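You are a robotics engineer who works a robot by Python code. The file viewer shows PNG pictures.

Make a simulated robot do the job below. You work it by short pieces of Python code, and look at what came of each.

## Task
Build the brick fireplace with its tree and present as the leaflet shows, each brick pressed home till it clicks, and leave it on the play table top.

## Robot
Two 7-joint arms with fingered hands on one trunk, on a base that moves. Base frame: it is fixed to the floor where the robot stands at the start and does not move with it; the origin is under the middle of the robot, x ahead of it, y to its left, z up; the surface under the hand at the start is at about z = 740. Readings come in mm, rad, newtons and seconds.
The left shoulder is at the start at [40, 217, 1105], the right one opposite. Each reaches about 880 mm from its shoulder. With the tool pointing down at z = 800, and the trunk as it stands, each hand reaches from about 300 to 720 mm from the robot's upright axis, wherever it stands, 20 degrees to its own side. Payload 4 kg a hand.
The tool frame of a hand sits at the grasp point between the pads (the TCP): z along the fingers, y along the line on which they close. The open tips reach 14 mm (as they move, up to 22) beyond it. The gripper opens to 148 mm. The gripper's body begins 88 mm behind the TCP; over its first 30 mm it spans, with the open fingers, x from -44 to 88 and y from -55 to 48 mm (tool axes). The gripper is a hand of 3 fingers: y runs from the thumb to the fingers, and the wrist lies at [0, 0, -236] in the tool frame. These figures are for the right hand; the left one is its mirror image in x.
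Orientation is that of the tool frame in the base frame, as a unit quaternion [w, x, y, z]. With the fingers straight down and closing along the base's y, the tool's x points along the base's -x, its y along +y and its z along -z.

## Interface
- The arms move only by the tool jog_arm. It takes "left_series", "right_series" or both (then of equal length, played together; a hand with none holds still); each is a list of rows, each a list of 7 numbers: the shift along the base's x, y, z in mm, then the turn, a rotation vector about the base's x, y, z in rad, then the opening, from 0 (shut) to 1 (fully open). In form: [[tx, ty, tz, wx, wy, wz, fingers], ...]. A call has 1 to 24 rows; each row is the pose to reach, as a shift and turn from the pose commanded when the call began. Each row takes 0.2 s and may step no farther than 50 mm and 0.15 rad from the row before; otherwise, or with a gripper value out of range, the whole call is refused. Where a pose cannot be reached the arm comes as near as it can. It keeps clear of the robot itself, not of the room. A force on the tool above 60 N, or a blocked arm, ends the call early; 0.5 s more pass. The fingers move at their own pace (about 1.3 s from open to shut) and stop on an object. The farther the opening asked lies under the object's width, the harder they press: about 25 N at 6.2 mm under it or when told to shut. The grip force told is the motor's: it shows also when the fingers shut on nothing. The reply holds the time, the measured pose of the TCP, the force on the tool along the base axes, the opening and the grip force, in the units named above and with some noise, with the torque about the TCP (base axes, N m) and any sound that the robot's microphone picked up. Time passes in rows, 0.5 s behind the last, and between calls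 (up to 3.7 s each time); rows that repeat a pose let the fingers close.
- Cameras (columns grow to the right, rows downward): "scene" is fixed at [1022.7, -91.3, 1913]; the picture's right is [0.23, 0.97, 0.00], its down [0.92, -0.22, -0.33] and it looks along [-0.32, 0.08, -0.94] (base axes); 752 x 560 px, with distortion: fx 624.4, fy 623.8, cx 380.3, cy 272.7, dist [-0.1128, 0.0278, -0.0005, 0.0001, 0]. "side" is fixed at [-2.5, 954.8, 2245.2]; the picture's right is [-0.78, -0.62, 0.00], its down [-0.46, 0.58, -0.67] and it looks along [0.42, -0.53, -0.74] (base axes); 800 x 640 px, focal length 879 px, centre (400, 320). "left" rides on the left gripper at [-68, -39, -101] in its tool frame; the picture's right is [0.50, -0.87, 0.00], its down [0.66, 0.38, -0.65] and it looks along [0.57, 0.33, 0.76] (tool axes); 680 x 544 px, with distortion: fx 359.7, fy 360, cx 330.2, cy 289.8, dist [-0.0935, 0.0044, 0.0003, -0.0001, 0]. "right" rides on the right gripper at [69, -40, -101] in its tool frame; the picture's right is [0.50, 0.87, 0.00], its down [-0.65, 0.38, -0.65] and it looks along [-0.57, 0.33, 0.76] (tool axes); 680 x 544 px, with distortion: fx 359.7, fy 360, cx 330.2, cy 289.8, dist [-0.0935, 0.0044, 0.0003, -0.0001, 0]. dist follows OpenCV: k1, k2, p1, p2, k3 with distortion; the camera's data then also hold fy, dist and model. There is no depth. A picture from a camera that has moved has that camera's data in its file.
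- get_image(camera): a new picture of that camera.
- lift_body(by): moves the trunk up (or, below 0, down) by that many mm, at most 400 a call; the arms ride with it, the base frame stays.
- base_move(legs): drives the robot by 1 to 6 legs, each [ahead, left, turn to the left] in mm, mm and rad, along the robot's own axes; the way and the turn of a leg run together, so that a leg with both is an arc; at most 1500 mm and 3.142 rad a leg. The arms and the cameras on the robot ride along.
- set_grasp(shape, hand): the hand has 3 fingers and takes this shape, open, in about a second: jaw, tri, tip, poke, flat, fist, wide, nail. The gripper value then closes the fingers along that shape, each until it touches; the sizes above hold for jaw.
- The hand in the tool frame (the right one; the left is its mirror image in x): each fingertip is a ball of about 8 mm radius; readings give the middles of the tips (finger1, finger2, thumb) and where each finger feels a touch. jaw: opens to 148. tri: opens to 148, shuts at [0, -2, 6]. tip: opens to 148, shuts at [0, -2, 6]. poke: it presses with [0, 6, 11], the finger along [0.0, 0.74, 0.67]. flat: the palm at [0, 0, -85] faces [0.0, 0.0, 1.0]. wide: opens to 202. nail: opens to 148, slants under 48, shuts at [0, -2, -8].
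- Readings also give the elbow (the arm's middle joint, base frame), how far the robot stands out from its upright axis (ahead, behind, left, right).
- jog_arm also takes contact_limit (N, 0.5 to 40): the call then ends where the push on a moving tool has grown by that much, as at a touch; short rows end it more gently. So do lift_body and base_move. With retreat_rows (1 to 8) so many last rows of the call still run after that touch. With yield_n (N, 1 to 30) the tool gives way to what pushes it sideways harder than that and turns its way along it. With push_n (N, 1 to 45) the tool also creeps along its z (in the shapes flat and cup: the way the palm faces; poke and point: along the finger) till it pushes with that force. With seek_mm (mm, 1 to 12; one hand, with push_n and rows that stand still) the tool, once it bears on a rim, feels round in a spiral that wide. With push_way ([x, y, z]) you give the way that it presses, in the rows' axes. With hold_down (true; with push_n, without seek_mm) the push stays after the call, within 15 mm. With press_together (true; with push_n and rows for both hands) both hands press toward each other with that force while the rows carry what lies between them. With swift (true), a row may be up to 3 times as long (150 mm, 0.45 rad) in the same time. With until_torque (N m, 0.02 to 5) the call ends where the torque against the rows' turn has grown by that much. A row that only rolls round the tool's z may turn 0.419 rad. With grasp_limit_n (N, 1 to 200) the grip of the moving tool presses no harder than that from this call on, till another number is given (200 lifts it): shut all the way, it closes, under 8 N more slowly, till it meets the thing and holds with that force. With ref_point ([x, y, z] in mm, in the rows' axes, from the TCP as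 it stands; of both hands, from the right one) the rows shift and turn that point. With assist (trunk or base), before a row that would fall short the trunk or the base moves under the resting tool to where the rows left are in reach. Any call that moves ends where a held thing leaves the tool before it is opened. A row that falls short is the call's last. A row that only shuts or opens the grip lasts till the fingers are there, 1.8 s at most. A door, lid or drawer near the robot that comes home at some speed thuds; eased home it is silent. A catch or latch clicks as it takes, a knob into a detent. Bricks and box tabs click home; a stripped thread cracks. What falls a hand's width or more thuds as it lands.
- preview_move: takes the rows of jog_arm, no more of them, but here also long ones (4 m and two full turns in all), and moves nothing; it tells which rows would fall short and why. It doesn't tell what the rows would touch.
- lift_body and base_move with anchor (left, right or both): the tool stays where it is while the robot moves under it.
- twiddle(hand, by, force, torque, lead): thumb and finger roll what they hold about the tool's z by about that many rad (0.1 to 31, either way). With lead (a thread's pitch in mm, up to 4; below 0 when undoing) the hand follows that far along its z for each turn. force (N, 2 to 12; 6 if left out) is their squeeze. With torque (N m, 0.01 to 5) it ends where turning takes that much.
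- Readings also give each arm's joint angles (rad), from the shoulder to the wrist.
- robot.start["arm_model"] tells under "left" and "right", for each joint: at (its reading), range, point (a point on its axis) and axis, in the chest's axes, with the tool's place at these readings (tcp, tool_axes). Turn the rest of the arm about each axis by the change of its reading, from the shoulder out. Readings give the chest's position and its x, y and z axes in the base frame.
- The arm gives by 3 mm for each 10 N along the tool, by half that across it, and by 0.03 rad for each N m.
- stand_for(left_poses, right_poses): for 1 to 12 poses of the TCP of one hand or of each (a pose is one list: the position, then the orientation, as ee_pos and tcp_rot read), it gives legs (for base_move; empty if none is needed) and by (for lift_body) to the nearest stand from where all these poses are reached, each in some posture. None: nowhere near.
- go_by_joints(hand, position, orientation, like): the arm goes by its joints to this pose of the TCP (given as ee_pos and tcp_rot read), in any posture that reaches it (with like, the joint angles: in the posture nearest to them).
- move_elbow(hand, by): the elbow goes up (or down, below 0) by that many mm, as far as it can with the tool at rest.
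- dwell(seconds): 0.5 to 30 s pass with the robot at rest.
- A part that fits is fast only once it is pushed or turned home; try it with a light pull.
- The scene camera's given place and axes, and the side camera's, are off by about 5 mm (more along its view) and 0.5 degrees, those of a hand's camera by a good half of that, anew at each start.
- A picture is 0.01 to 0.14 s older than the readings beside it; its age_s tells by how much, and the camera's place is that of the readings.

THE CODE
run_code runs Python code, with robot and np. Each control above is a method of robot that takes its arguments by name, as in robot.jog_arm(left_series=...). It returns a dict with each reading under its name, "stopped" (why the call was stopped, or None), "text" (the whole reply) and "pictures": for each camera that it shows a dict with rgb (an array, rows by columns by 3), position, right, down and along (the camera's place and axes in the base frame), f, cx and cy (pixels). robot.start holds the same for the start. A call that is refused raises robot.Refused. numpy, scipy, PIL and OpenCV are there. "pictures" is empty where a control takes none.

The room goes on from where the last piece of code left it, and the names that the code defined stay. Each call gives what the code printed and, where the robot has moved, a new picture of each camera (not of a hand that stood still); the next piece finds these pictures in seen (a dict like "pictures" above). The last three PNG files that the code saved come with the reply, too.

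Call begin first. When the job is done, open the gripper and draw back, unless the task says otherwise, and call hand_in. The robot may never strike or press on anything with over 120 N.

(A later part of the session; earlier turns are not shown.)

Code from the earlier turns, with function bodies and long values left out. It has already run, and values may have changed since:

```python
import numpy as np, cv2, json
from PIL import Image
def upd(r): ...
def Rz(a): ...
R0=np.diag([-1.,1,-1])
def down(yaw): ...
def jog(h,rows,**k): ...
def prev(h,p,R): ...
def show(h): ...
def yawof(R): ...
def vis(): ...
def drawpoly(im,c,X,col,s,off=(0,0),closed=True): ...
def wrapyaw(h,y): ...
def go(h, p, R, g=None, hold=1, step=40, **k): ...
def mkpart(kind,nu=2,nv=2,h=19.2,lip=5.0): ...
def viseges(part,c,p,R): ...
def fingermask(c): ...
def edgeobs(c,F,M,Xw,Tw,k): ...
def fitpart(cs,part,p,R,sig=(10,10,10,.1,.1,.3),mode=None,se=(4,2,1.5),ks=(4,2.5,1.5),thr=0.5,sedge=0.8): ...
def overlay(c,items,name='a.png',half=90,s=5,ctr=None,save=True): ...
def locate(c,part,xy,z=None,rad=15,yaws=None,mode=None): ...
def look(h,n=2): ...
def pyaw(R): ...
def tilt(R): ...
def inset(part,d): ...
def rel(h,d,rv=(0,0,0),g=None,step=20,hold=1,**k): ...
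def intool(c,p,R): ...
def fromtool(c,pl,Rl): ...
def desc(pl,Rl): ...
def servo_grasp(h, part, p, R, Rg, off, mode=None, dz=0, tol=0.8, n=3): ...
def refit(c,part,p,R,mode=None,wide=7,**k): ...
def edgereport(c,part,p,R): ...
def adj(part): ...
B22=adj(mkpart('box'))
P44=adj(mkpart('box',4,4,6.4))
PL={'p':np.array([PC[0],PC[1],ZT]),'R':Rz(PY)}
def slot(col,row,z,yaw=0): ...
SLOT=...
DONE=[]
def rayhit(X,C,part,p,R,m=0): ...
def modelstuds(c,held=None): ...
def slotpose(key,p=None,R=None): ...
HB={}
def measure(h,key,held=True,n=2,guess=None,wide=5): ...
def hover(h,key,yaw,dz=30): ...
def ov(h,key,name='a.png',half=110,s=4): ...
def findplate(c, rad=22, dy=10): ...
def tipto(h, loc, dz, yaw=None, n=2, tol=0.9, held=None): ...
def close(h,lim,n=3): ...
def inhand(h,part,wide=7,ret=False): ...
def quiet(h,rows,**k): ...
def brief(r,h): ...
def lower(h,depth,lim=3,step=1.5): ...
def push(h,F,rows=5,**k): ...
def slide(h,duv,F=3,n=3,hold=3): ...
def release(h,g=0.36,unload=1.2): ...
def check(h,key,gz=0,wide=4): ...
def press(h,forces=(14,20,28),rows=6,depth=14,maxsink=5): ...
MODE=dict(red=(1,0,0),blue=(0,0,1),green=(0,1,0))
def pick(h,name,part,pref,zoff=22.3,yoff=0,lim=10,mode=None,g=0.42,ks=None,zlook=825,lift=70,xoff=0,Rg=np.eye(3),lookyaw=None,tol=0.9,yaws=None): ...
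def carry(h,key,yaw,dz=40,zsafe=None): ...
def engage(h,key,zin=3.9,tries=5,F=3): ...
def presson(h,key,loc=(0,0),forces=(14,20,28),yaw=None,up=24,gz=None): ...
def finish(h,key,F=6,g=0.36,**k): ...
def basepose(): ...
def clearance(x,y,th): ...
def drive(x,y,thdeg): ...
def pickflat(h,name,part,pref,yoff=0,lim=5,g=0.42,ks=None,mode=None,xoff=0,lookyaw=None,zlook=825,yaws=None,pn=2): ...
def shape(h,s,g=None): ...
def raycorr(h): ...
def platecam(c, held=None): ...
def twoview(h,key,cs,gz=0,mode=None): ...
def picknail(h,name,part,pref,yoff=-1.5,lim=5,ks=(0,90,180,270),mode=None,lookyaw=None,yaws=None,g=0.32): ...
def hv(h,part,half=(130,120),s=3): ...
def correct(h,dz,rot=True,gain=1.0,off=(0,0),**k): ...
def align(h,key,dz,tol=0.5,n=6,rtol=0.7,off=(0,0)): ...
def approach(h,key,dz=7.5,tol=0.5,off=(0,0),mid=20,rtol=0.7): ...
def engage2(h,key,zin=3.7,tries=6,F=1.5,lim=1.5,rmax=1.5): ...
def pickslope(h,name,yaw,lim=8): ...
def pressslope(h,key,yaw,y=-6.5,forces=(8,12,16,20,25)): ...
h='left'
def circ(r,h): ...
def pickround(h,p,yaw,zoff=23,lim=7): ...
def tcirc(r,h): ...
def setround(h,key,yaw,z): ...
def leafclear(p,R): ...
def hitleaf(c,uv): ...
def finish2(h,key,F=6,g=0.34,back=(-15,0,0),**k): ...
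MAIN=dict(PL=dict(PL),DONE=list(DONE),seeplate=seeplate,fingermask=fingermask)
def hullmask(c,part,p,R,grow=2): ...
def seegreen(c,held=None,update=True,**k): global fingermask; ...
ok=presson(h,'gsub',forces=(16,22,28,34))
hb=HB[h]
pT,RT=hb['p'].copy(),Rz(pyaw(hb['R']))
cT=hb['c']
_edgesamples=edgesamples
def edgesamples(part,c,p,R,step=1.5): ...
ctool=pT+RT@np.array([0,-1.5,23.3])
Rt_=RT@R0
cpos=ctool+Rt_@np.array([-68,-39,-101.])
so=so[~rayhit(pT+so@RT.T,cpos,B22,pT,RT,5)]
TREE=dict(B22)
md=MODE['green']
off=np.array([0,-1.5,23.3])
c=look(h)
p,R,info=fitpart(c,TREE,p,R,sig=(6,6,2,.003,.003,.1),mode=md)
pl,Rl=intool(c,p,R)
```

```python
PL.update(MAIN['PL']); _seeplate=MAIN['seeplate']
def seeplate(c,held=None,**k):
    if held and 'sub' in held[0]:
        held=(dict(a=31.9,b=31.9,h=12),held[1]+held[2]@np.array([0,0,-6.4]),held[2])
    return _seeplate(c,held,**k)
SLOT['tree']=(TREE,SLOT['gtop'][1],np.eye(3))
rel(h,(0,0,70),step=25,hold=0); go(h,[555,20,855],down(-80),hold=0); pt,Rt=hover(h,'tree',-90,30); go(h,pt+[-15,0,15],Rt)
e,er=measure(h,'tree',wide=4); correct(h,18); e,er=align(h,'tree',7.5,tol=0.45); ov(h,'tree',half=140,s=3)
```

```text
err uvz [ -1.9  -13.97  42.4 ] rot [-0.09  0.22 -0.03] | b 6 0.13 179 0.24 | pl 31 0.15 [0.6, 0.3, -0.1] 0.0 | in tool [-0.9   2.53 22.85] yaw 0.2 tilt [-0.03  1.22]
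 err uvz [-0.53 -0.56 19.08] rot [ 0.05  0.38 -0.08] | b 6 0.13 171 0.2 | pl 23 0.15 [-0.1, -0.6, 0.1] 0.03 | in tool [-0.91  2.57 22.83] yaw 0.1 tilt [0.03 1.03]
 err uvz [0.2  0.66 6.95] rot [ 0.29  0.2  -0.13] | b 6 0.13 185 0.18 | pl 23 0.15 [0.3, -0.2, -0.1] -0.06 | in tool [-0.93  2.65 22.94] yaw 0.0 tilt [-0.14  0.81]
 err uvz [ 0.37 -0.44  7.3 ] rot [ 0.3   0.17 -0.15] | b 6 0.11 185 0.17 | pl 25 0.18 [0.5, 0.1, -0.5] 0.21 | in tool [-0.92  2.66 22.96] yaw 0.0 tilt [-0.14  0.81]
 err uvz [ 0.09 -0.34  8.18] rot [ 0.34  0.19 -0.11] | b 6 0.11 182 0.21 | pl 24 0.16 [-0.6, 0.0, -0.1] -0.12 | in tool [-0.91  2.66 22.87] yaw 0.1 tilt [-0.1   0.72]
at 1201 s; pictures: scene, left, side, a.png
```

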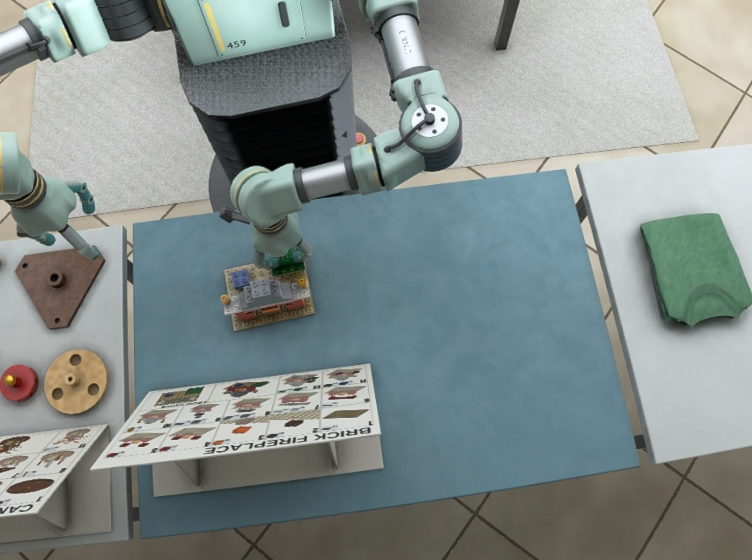

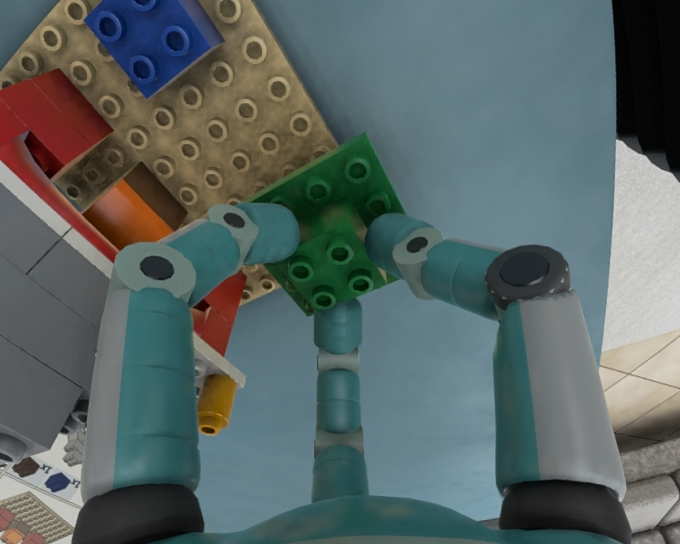

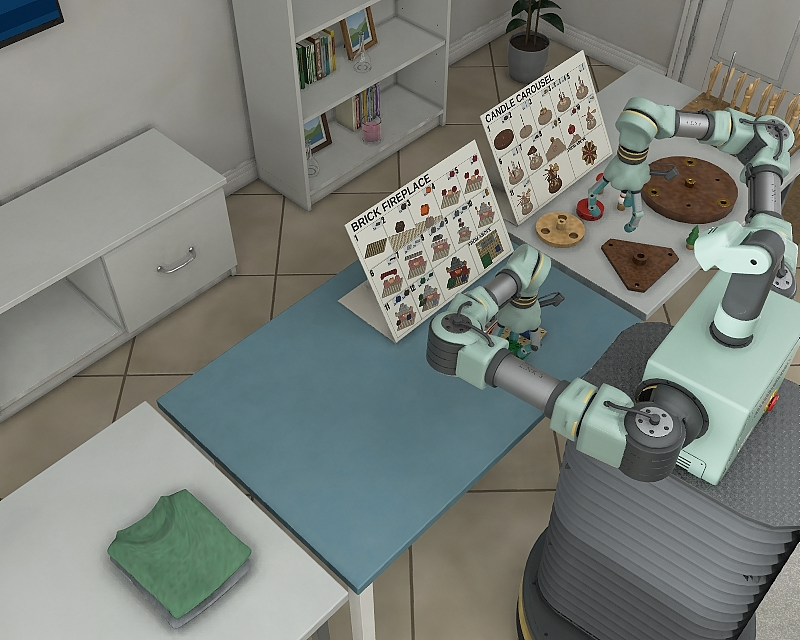

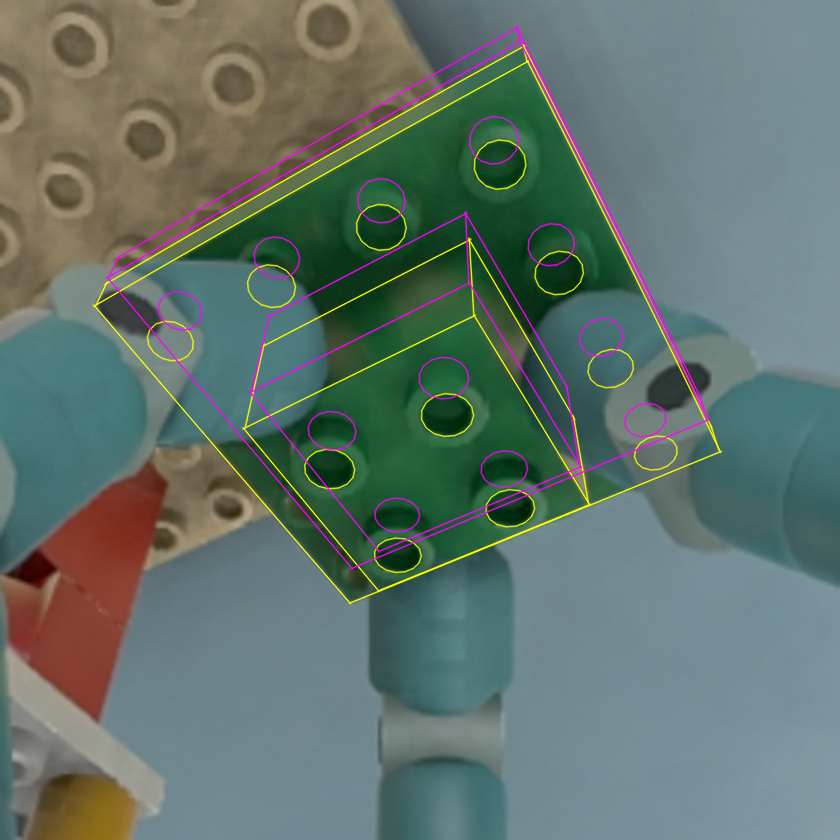

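```python
ok=engage(h,'tree',zin=3.8,tries=4,F=2); print(ok); ov(h,'tree',half=140,s=3)
```

```text
z 797.2 F [0.0, -0.3, 0.1] w 30.6 gf 10.0 ['touch']
 err uvz [0.15 0.12 3.23] rot [ 0.11 -0.01 -0.09] | b 6 0.14 186 0.18 | pl 24 0.17 [0.3, -1.0, 0.4] 0.16 | in tool [-1.23  2.45 22.42] yaw 0.3 tilt [-0.3  0.9]
True
at 1202 s; pictures: scene, left, side, a.png
```

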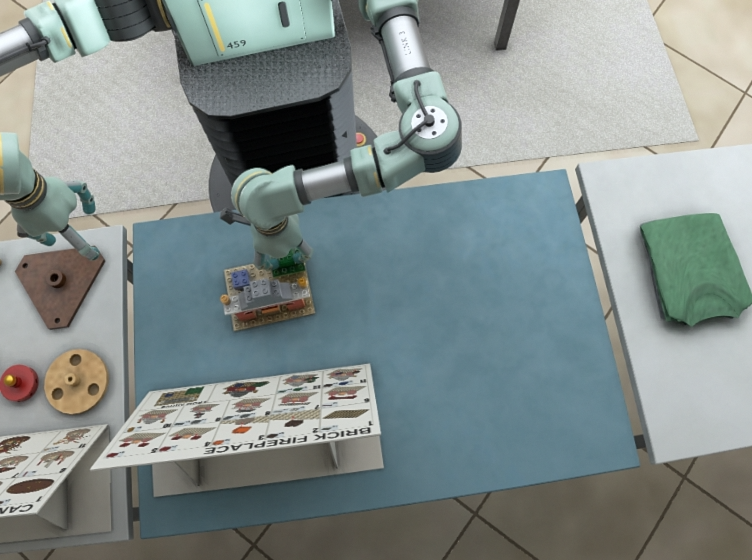

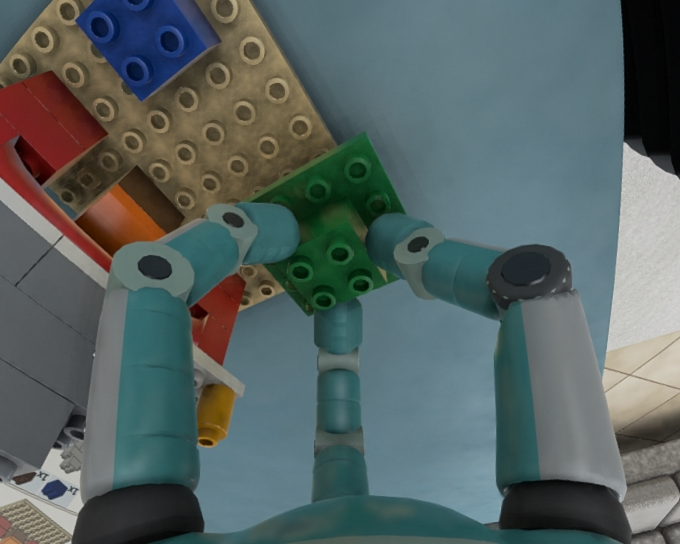

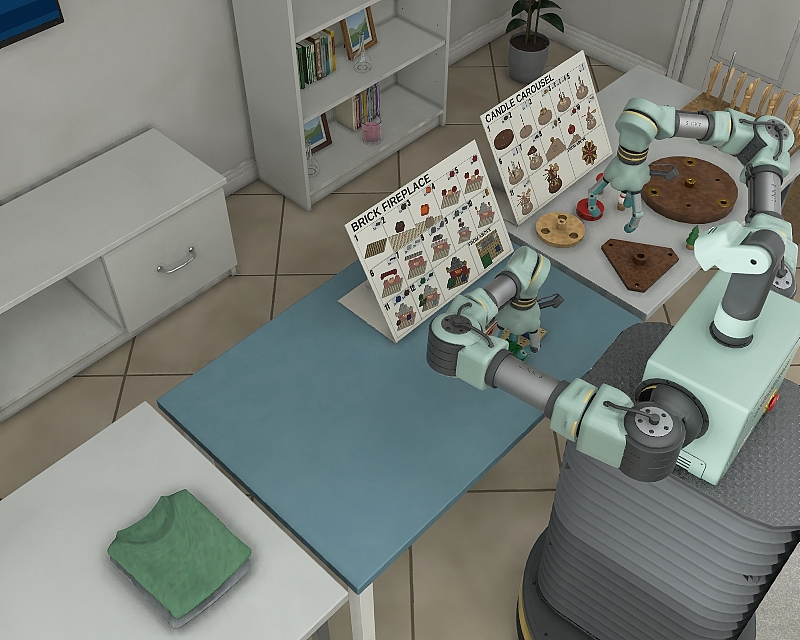

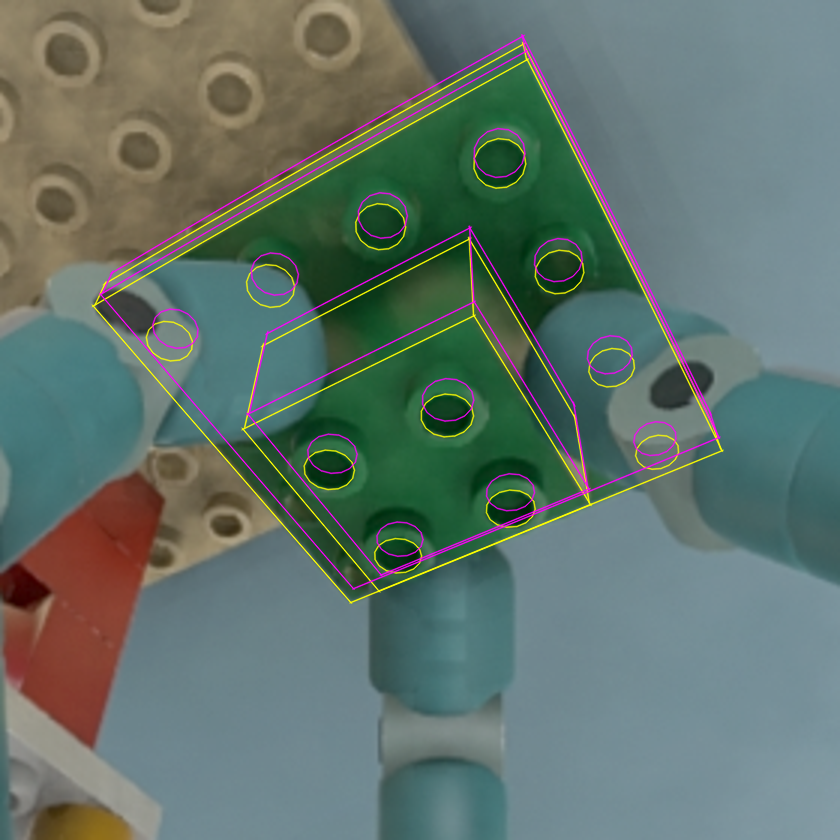

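```python
r=push(h,5); rel(h,(0,0,1.7),hold=1); r=upd(robot.dwell(seconds=0.5)); print(r[h+'_mean force'])
release(h,0.31,unload=0); rel(h,(0,0,33),step=11); e,er=check(h,'tree',3); print(raycorr(h)); ov(h,'tree',half=120,s=3)
```

```text
z 796.6 F [0.14, 0.76, 3.98] w 30.8 gf 10.4 []
[-0.05, 1.17, 2.6]
   z 794.8 F [-0.2, 0.42, 0.96] w 45.6 gf 0.1 []
 err uvz [ 0.31 -0.02  3.25] rot [-0.62  0.29 -0.01] | b 9 0.12 249 0.21 | pl 23 0.17 [-0.1, 0.5, -1.1] -0.01 
[0.07 0.12 2.74]
at 1207 s; pictures: scene, left, side, a.png
```

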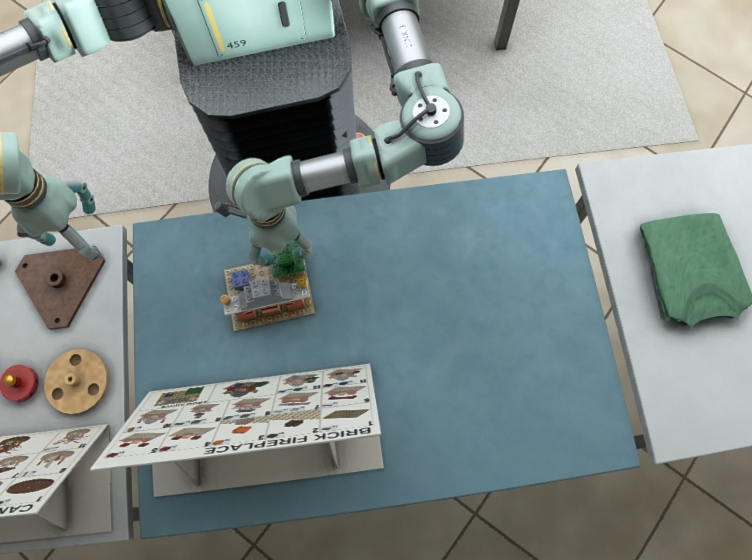

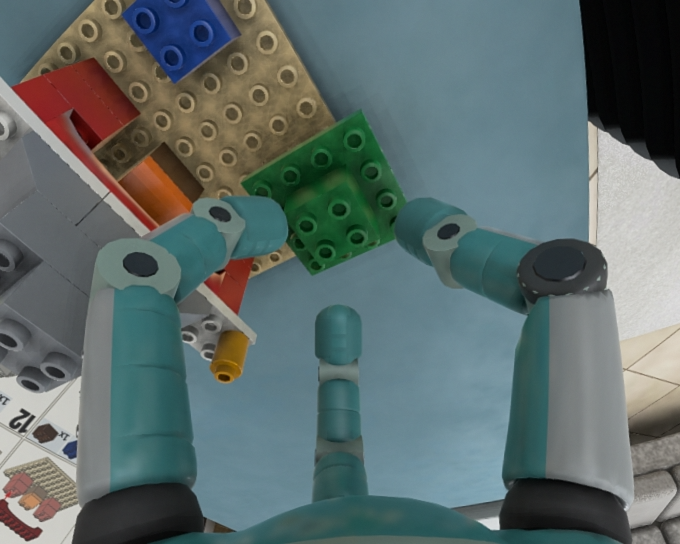

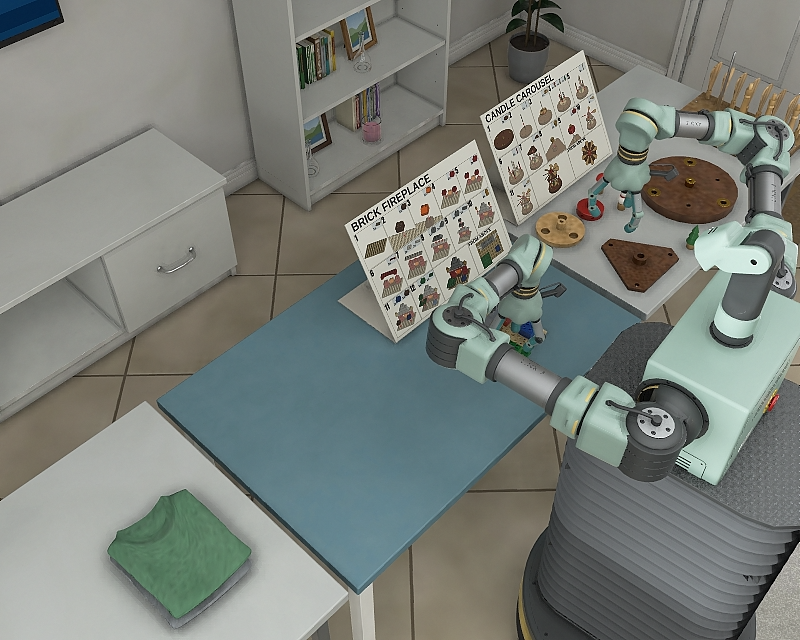

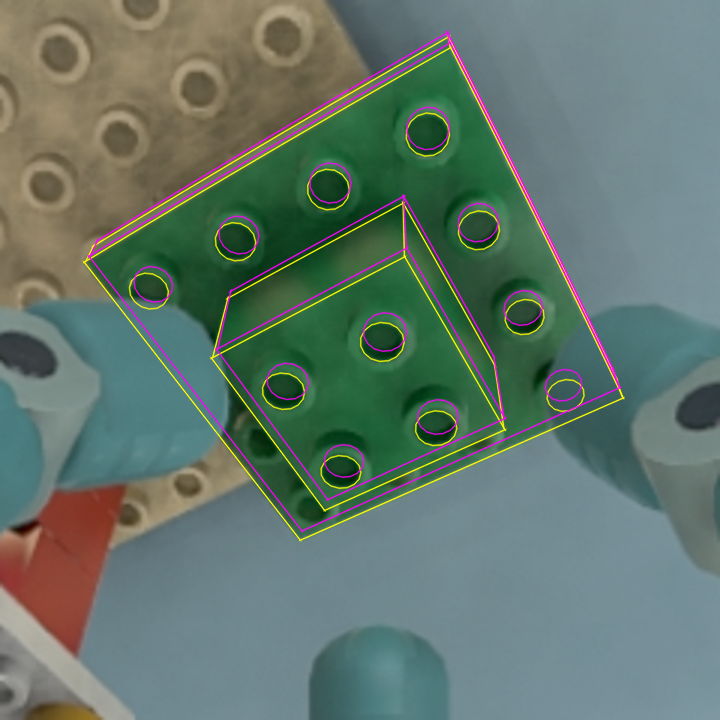

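```python
ok=presson(h,'tree',forces=(16,22,28,34)); rel(h,(-5,0,0),hold=0); jog(h,[[0,0,0,0,0,0,0.42]]*2); e,er=check(h,'tree'); print(ok,raycorr(h)); ov(h,'tree',half=120,s=3)
if ok: DONE+=['gpl','gtop']
```

```text
z 813.8 F [0.0, 0.0, -0.6] w 0.0 gf 25.0 ['touch']
   z 808.9 F [-2.14, 2.32, 12.11] w 0.0 gf 25.5 ['heard: click']
 err uvz [0.21 0.04 0.12] rot [ 0.17 -0.18 -0.09] | b 10 0.1 292 0.21 | pl 27 0.15 [0.2, -0.6, -0.1] 0.02 
True [ 0.08  0.13 -0.19]
at 1216 s; pictures: scene, left, side, a.png
```

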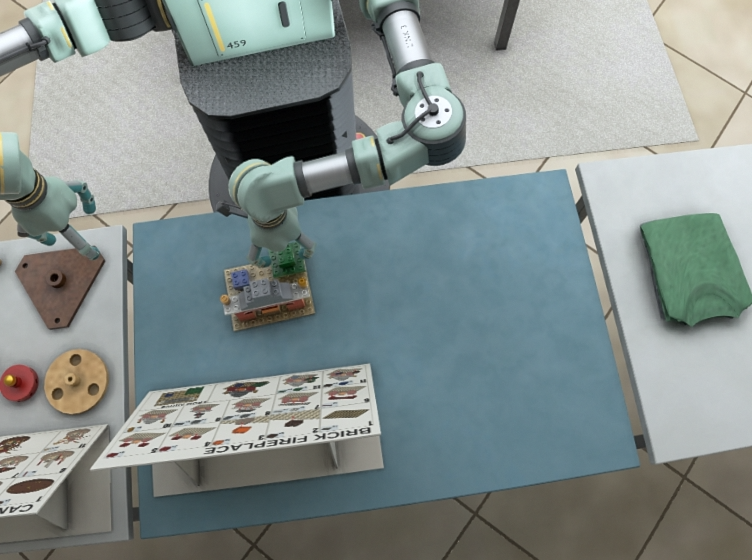

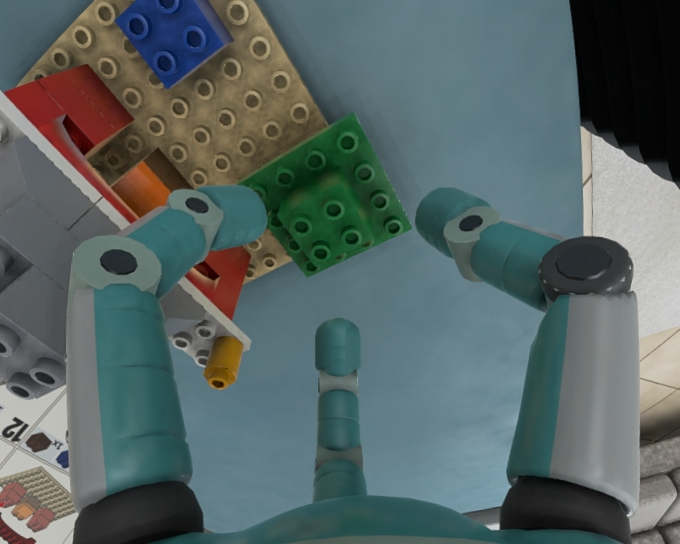

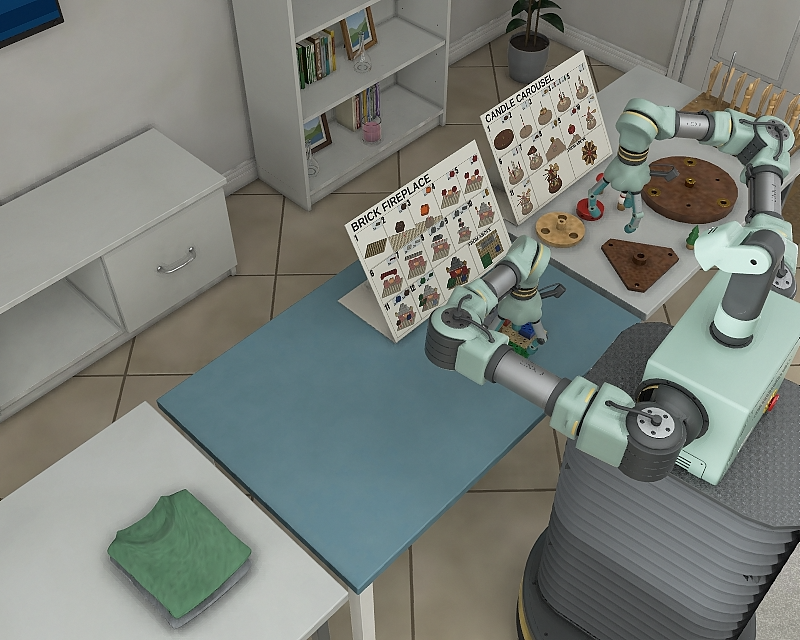

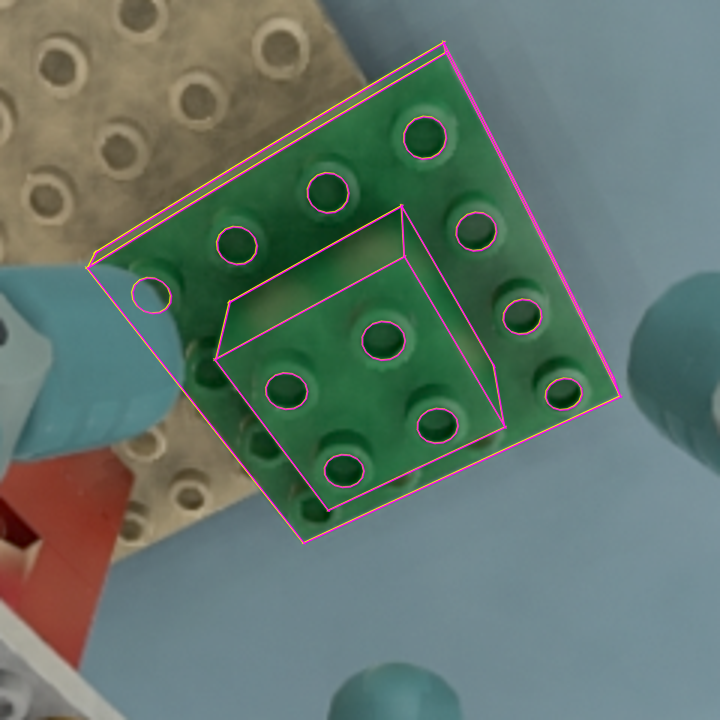

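```python
rel(h,(-25,0,25),hold=0)
Pv=np.array([535,-212,868.]); print(prev(h,Pv,down(-125))[:200])
go(h,Pv,down(-125),g=0.9); cv_=look(h,4); print(seeplate(cv_)[2])
Image.fromarray((255*(cv_['rgb'][::-1,::-1]/255.)**.8).astype(np.uint8)).resize((1360,1088),Image.BICUBIC).save('a.png')
```

```text
every row is in reach
left fingertips at the last pose, as now bent (base frame): [[531.0, -251.0, 861.0], [571.0, -196.0, 861.0], [503.0, -190.0, 861.0]]
{'n': 37, 'of': 58, 'rms': 0.18, 'dp': [-0.5, 0.4, 0.2], 'dyaw': 0.09}
at 1219 s; pictures: scene, left, side, a.png
```

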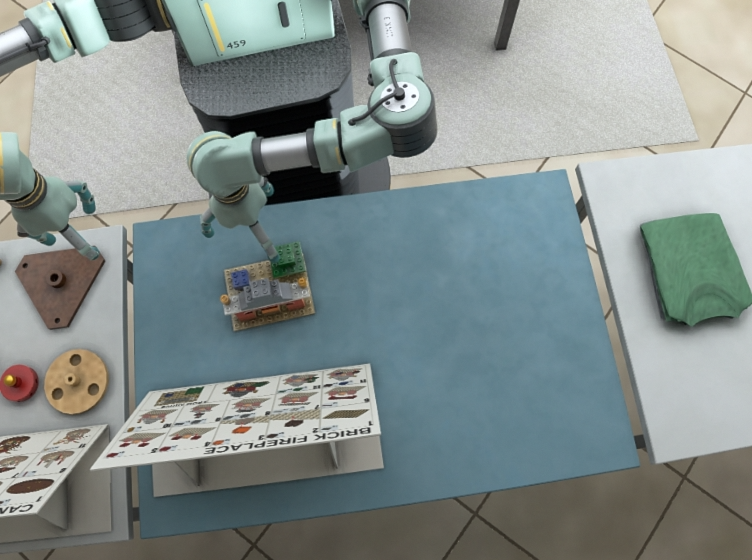

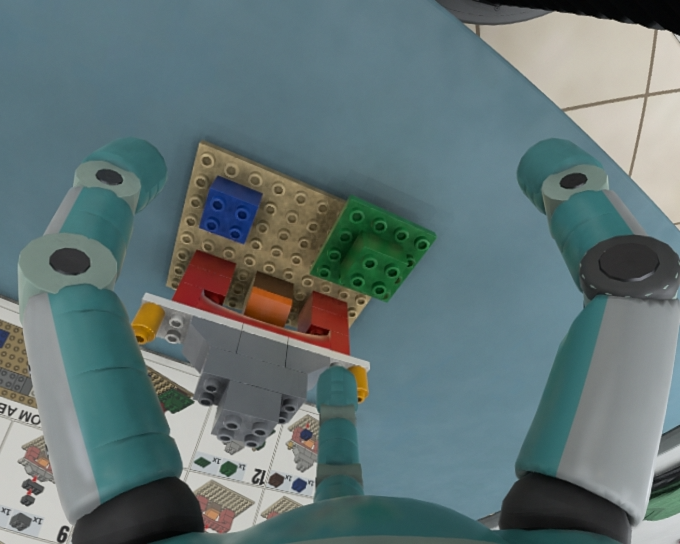

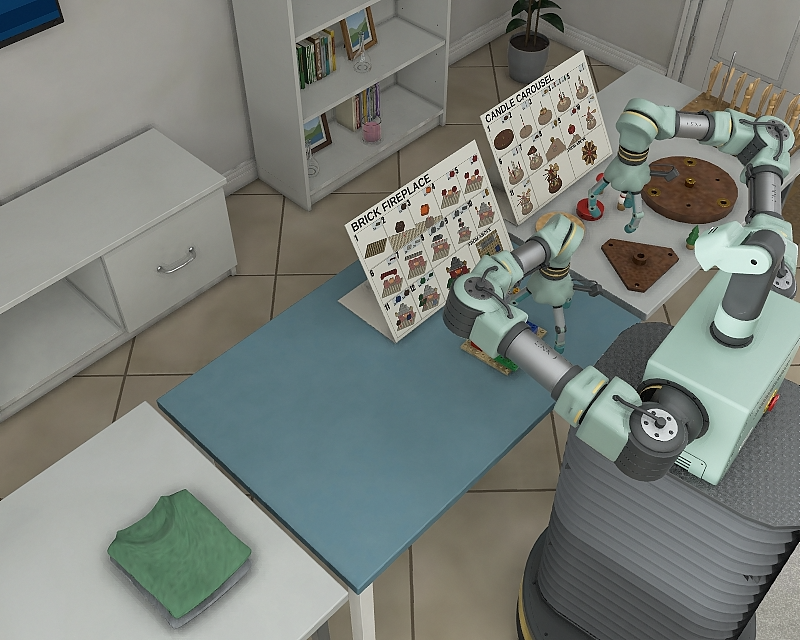

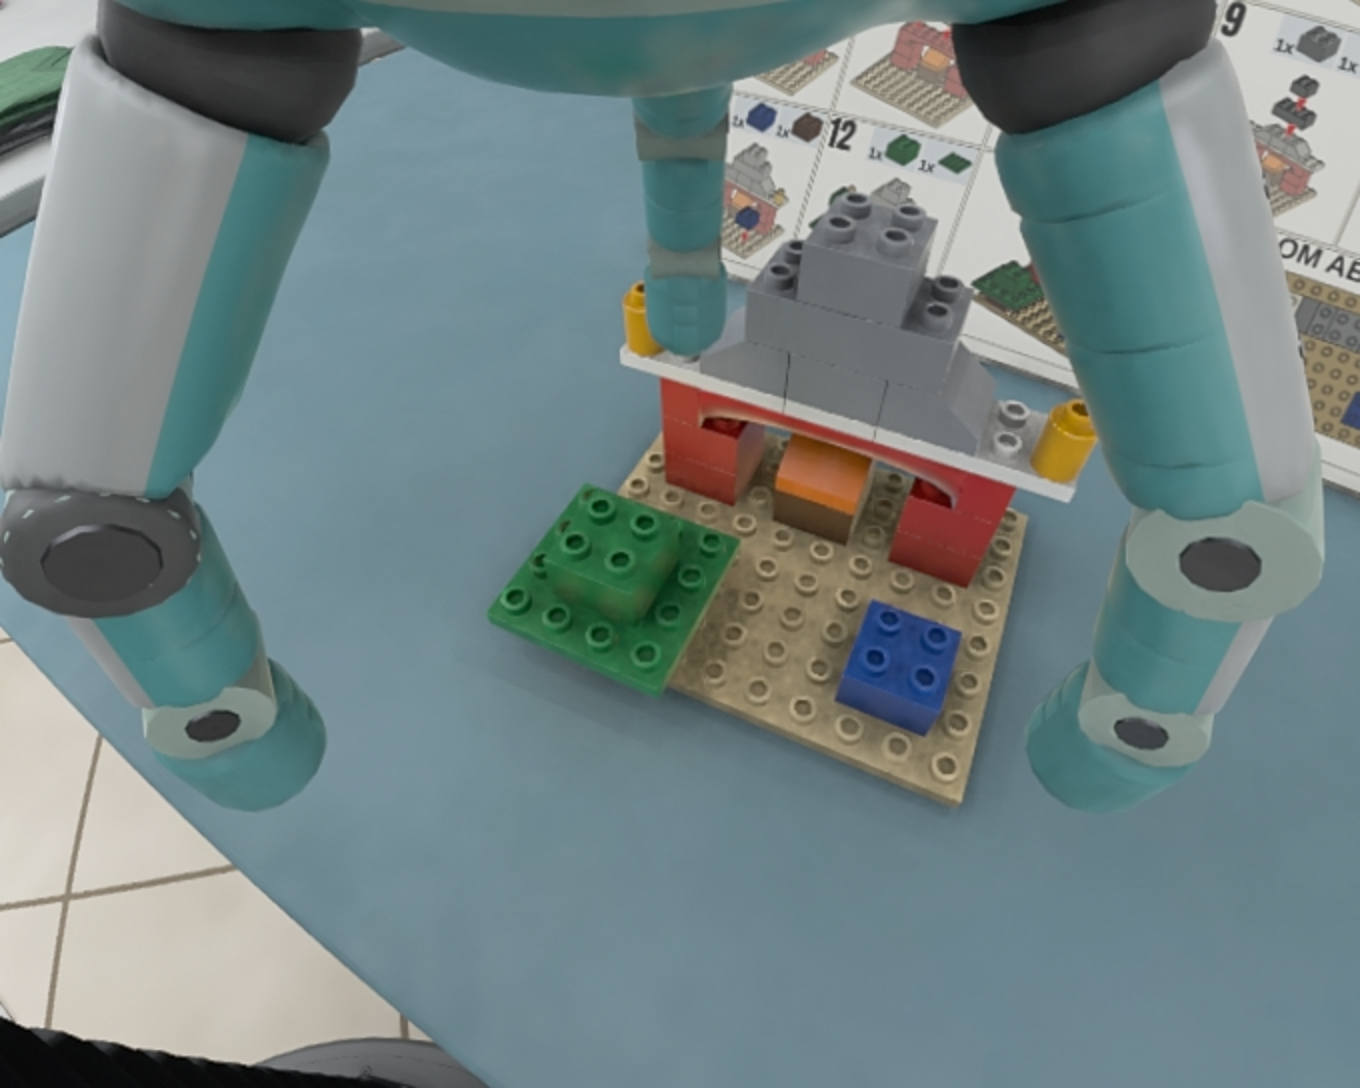

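```python
rel(h,(-10,0,80),step=30,hold=0); go(h,[510,190,970],down(0),g=1.0); jog('right',[[0,0,0,0,0,0,1.0]]*2)
r=upd(robot.dwell(seconds=2)); show(h); show('right'); print('heard' in r['text'])
cs=robot.get_image(camera='side')['pictures']['side']; sc=robot.get_image(camera='scene')['pictures']['scene']
A=Image.fromarray(cs['rgb']).crop((440,270,580,390)).resize((840,720),Image.BICUBIC); B=Image.fromarray(sc['rgb']).crop((205,228,335,348)).resize((780,720),Image.BICUBIC)
Image.fromarray(np.hstack([np.array(A),np.array(B)])).save('a.png'); print(len(DONE),DONE)
```

```text
left pos [511.1 188.4 969.5] yaw -0.34 z [0.0, 0.004, -1.0] F [0.4, 0.0, -0.5] T [-0.04, 0.01, -0.03] w 147.9 gf 0.1 J [1.902, 1.127, -1.555, 2.175, -2.044, 2.166, -1.264]
right pos [ 533.2 -482.2  986.2] yaw -0.11 z [0.002, 0.004, -1.0] F [-0.3, -1.4, 0.1] T [-0.02, 0.0, 0.0] w 147.7 gf 0.0 J [2.007, 1.196, -1.656, 2.012, -2.089, 2.222, 1.62]
False
21 ['log', 'flame', 'rL1', 'rR1', 'rL2', 'rR2', 'arch', 'wM', 'wL', 'wR', 'gM', 'sR', 'sL', 'g24', 'gT', 'cR', 'cL', 'blue', 'trunk', 'gpl', 'gtop']
at 1228 s; pictures: scene, right, left, side, a.png
```

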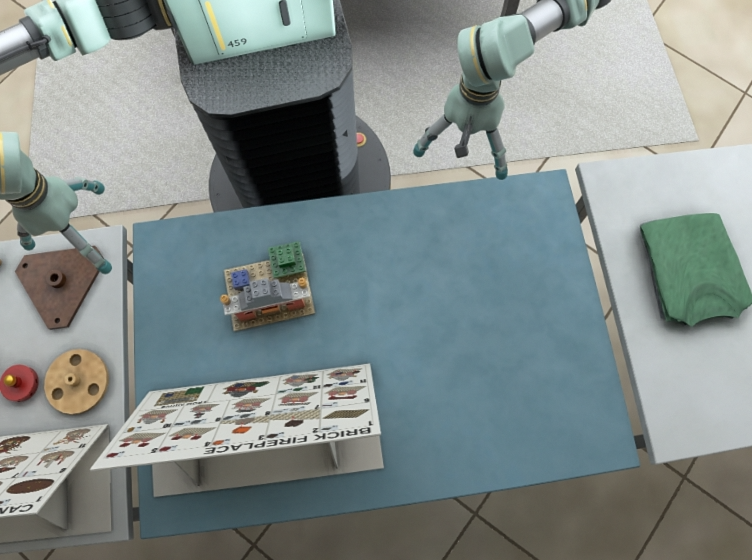

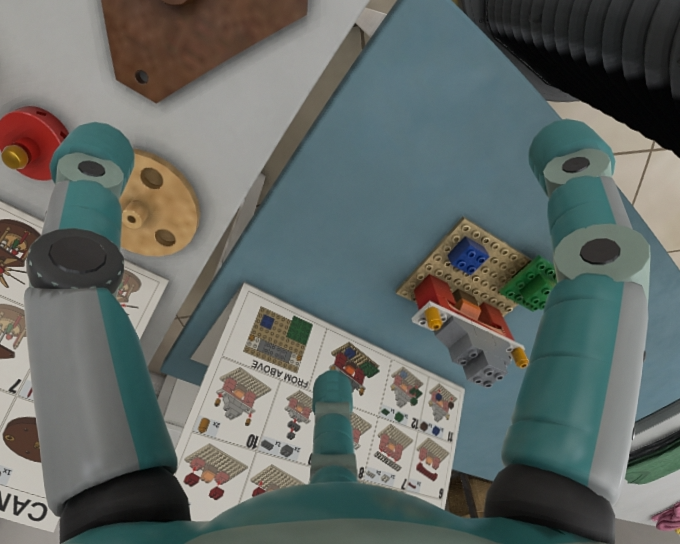

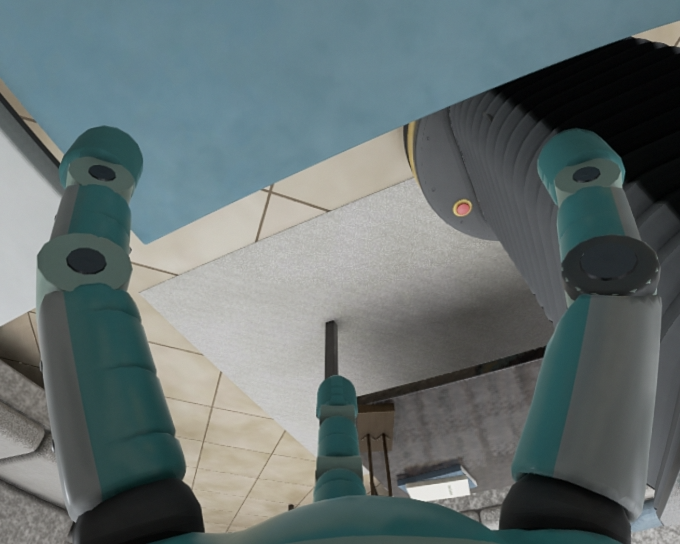

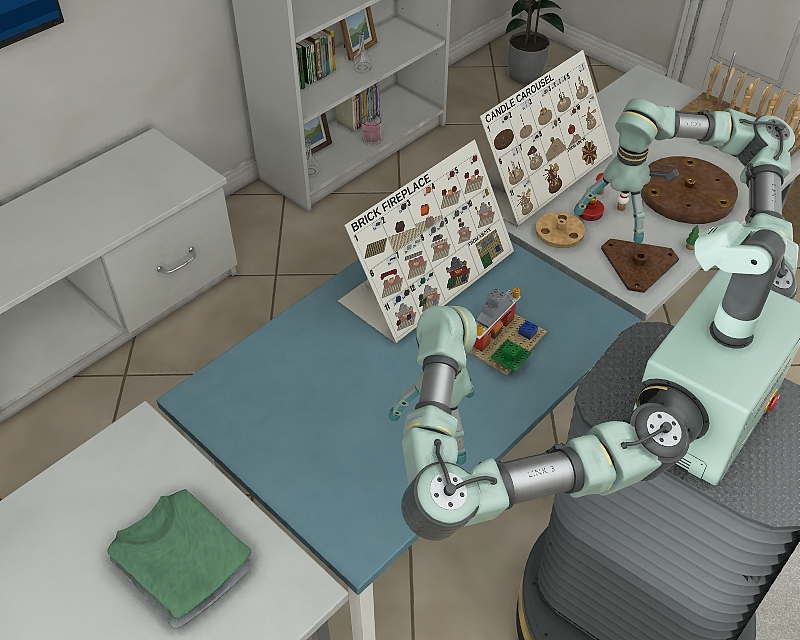

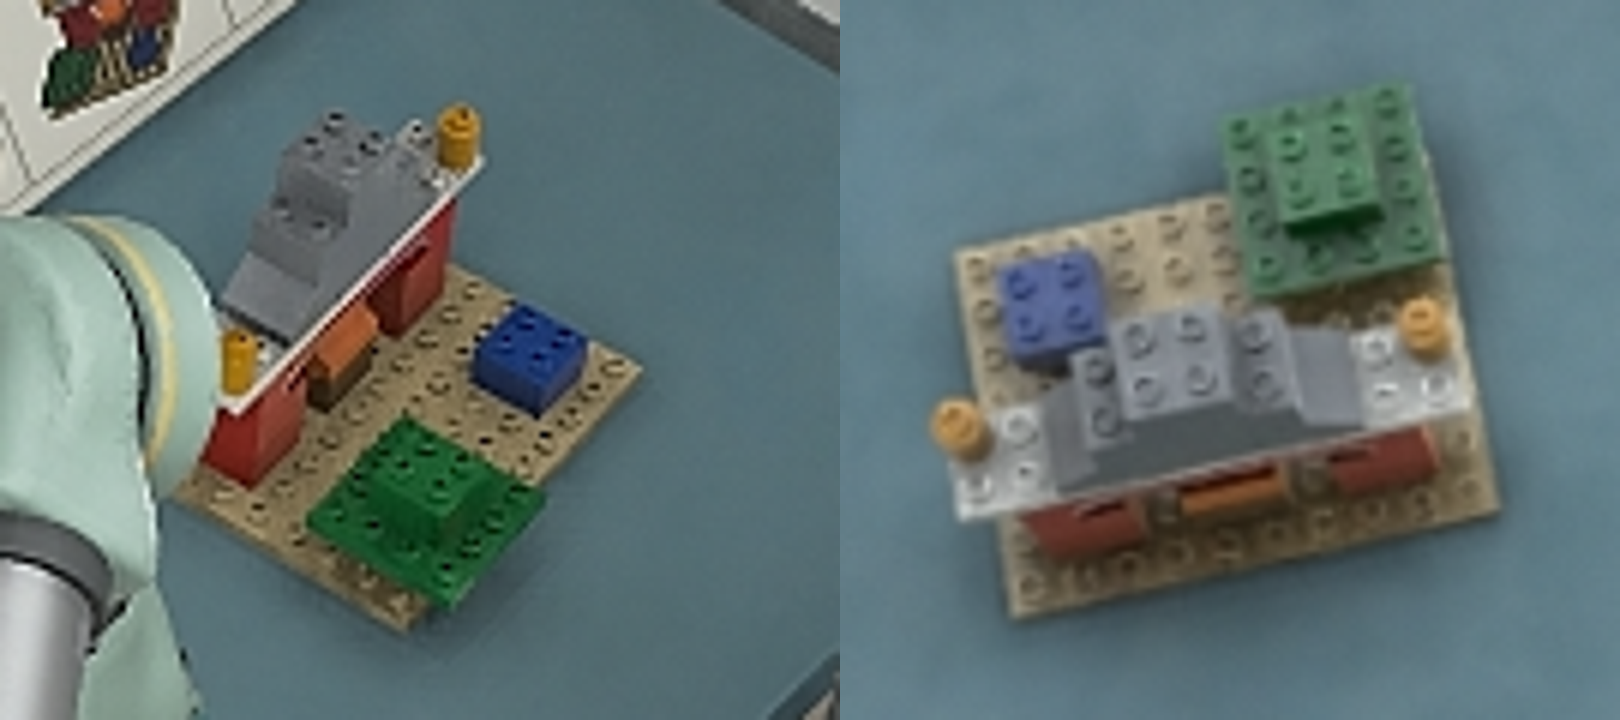

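Request:
hand_in()

```text
Handed in.
```

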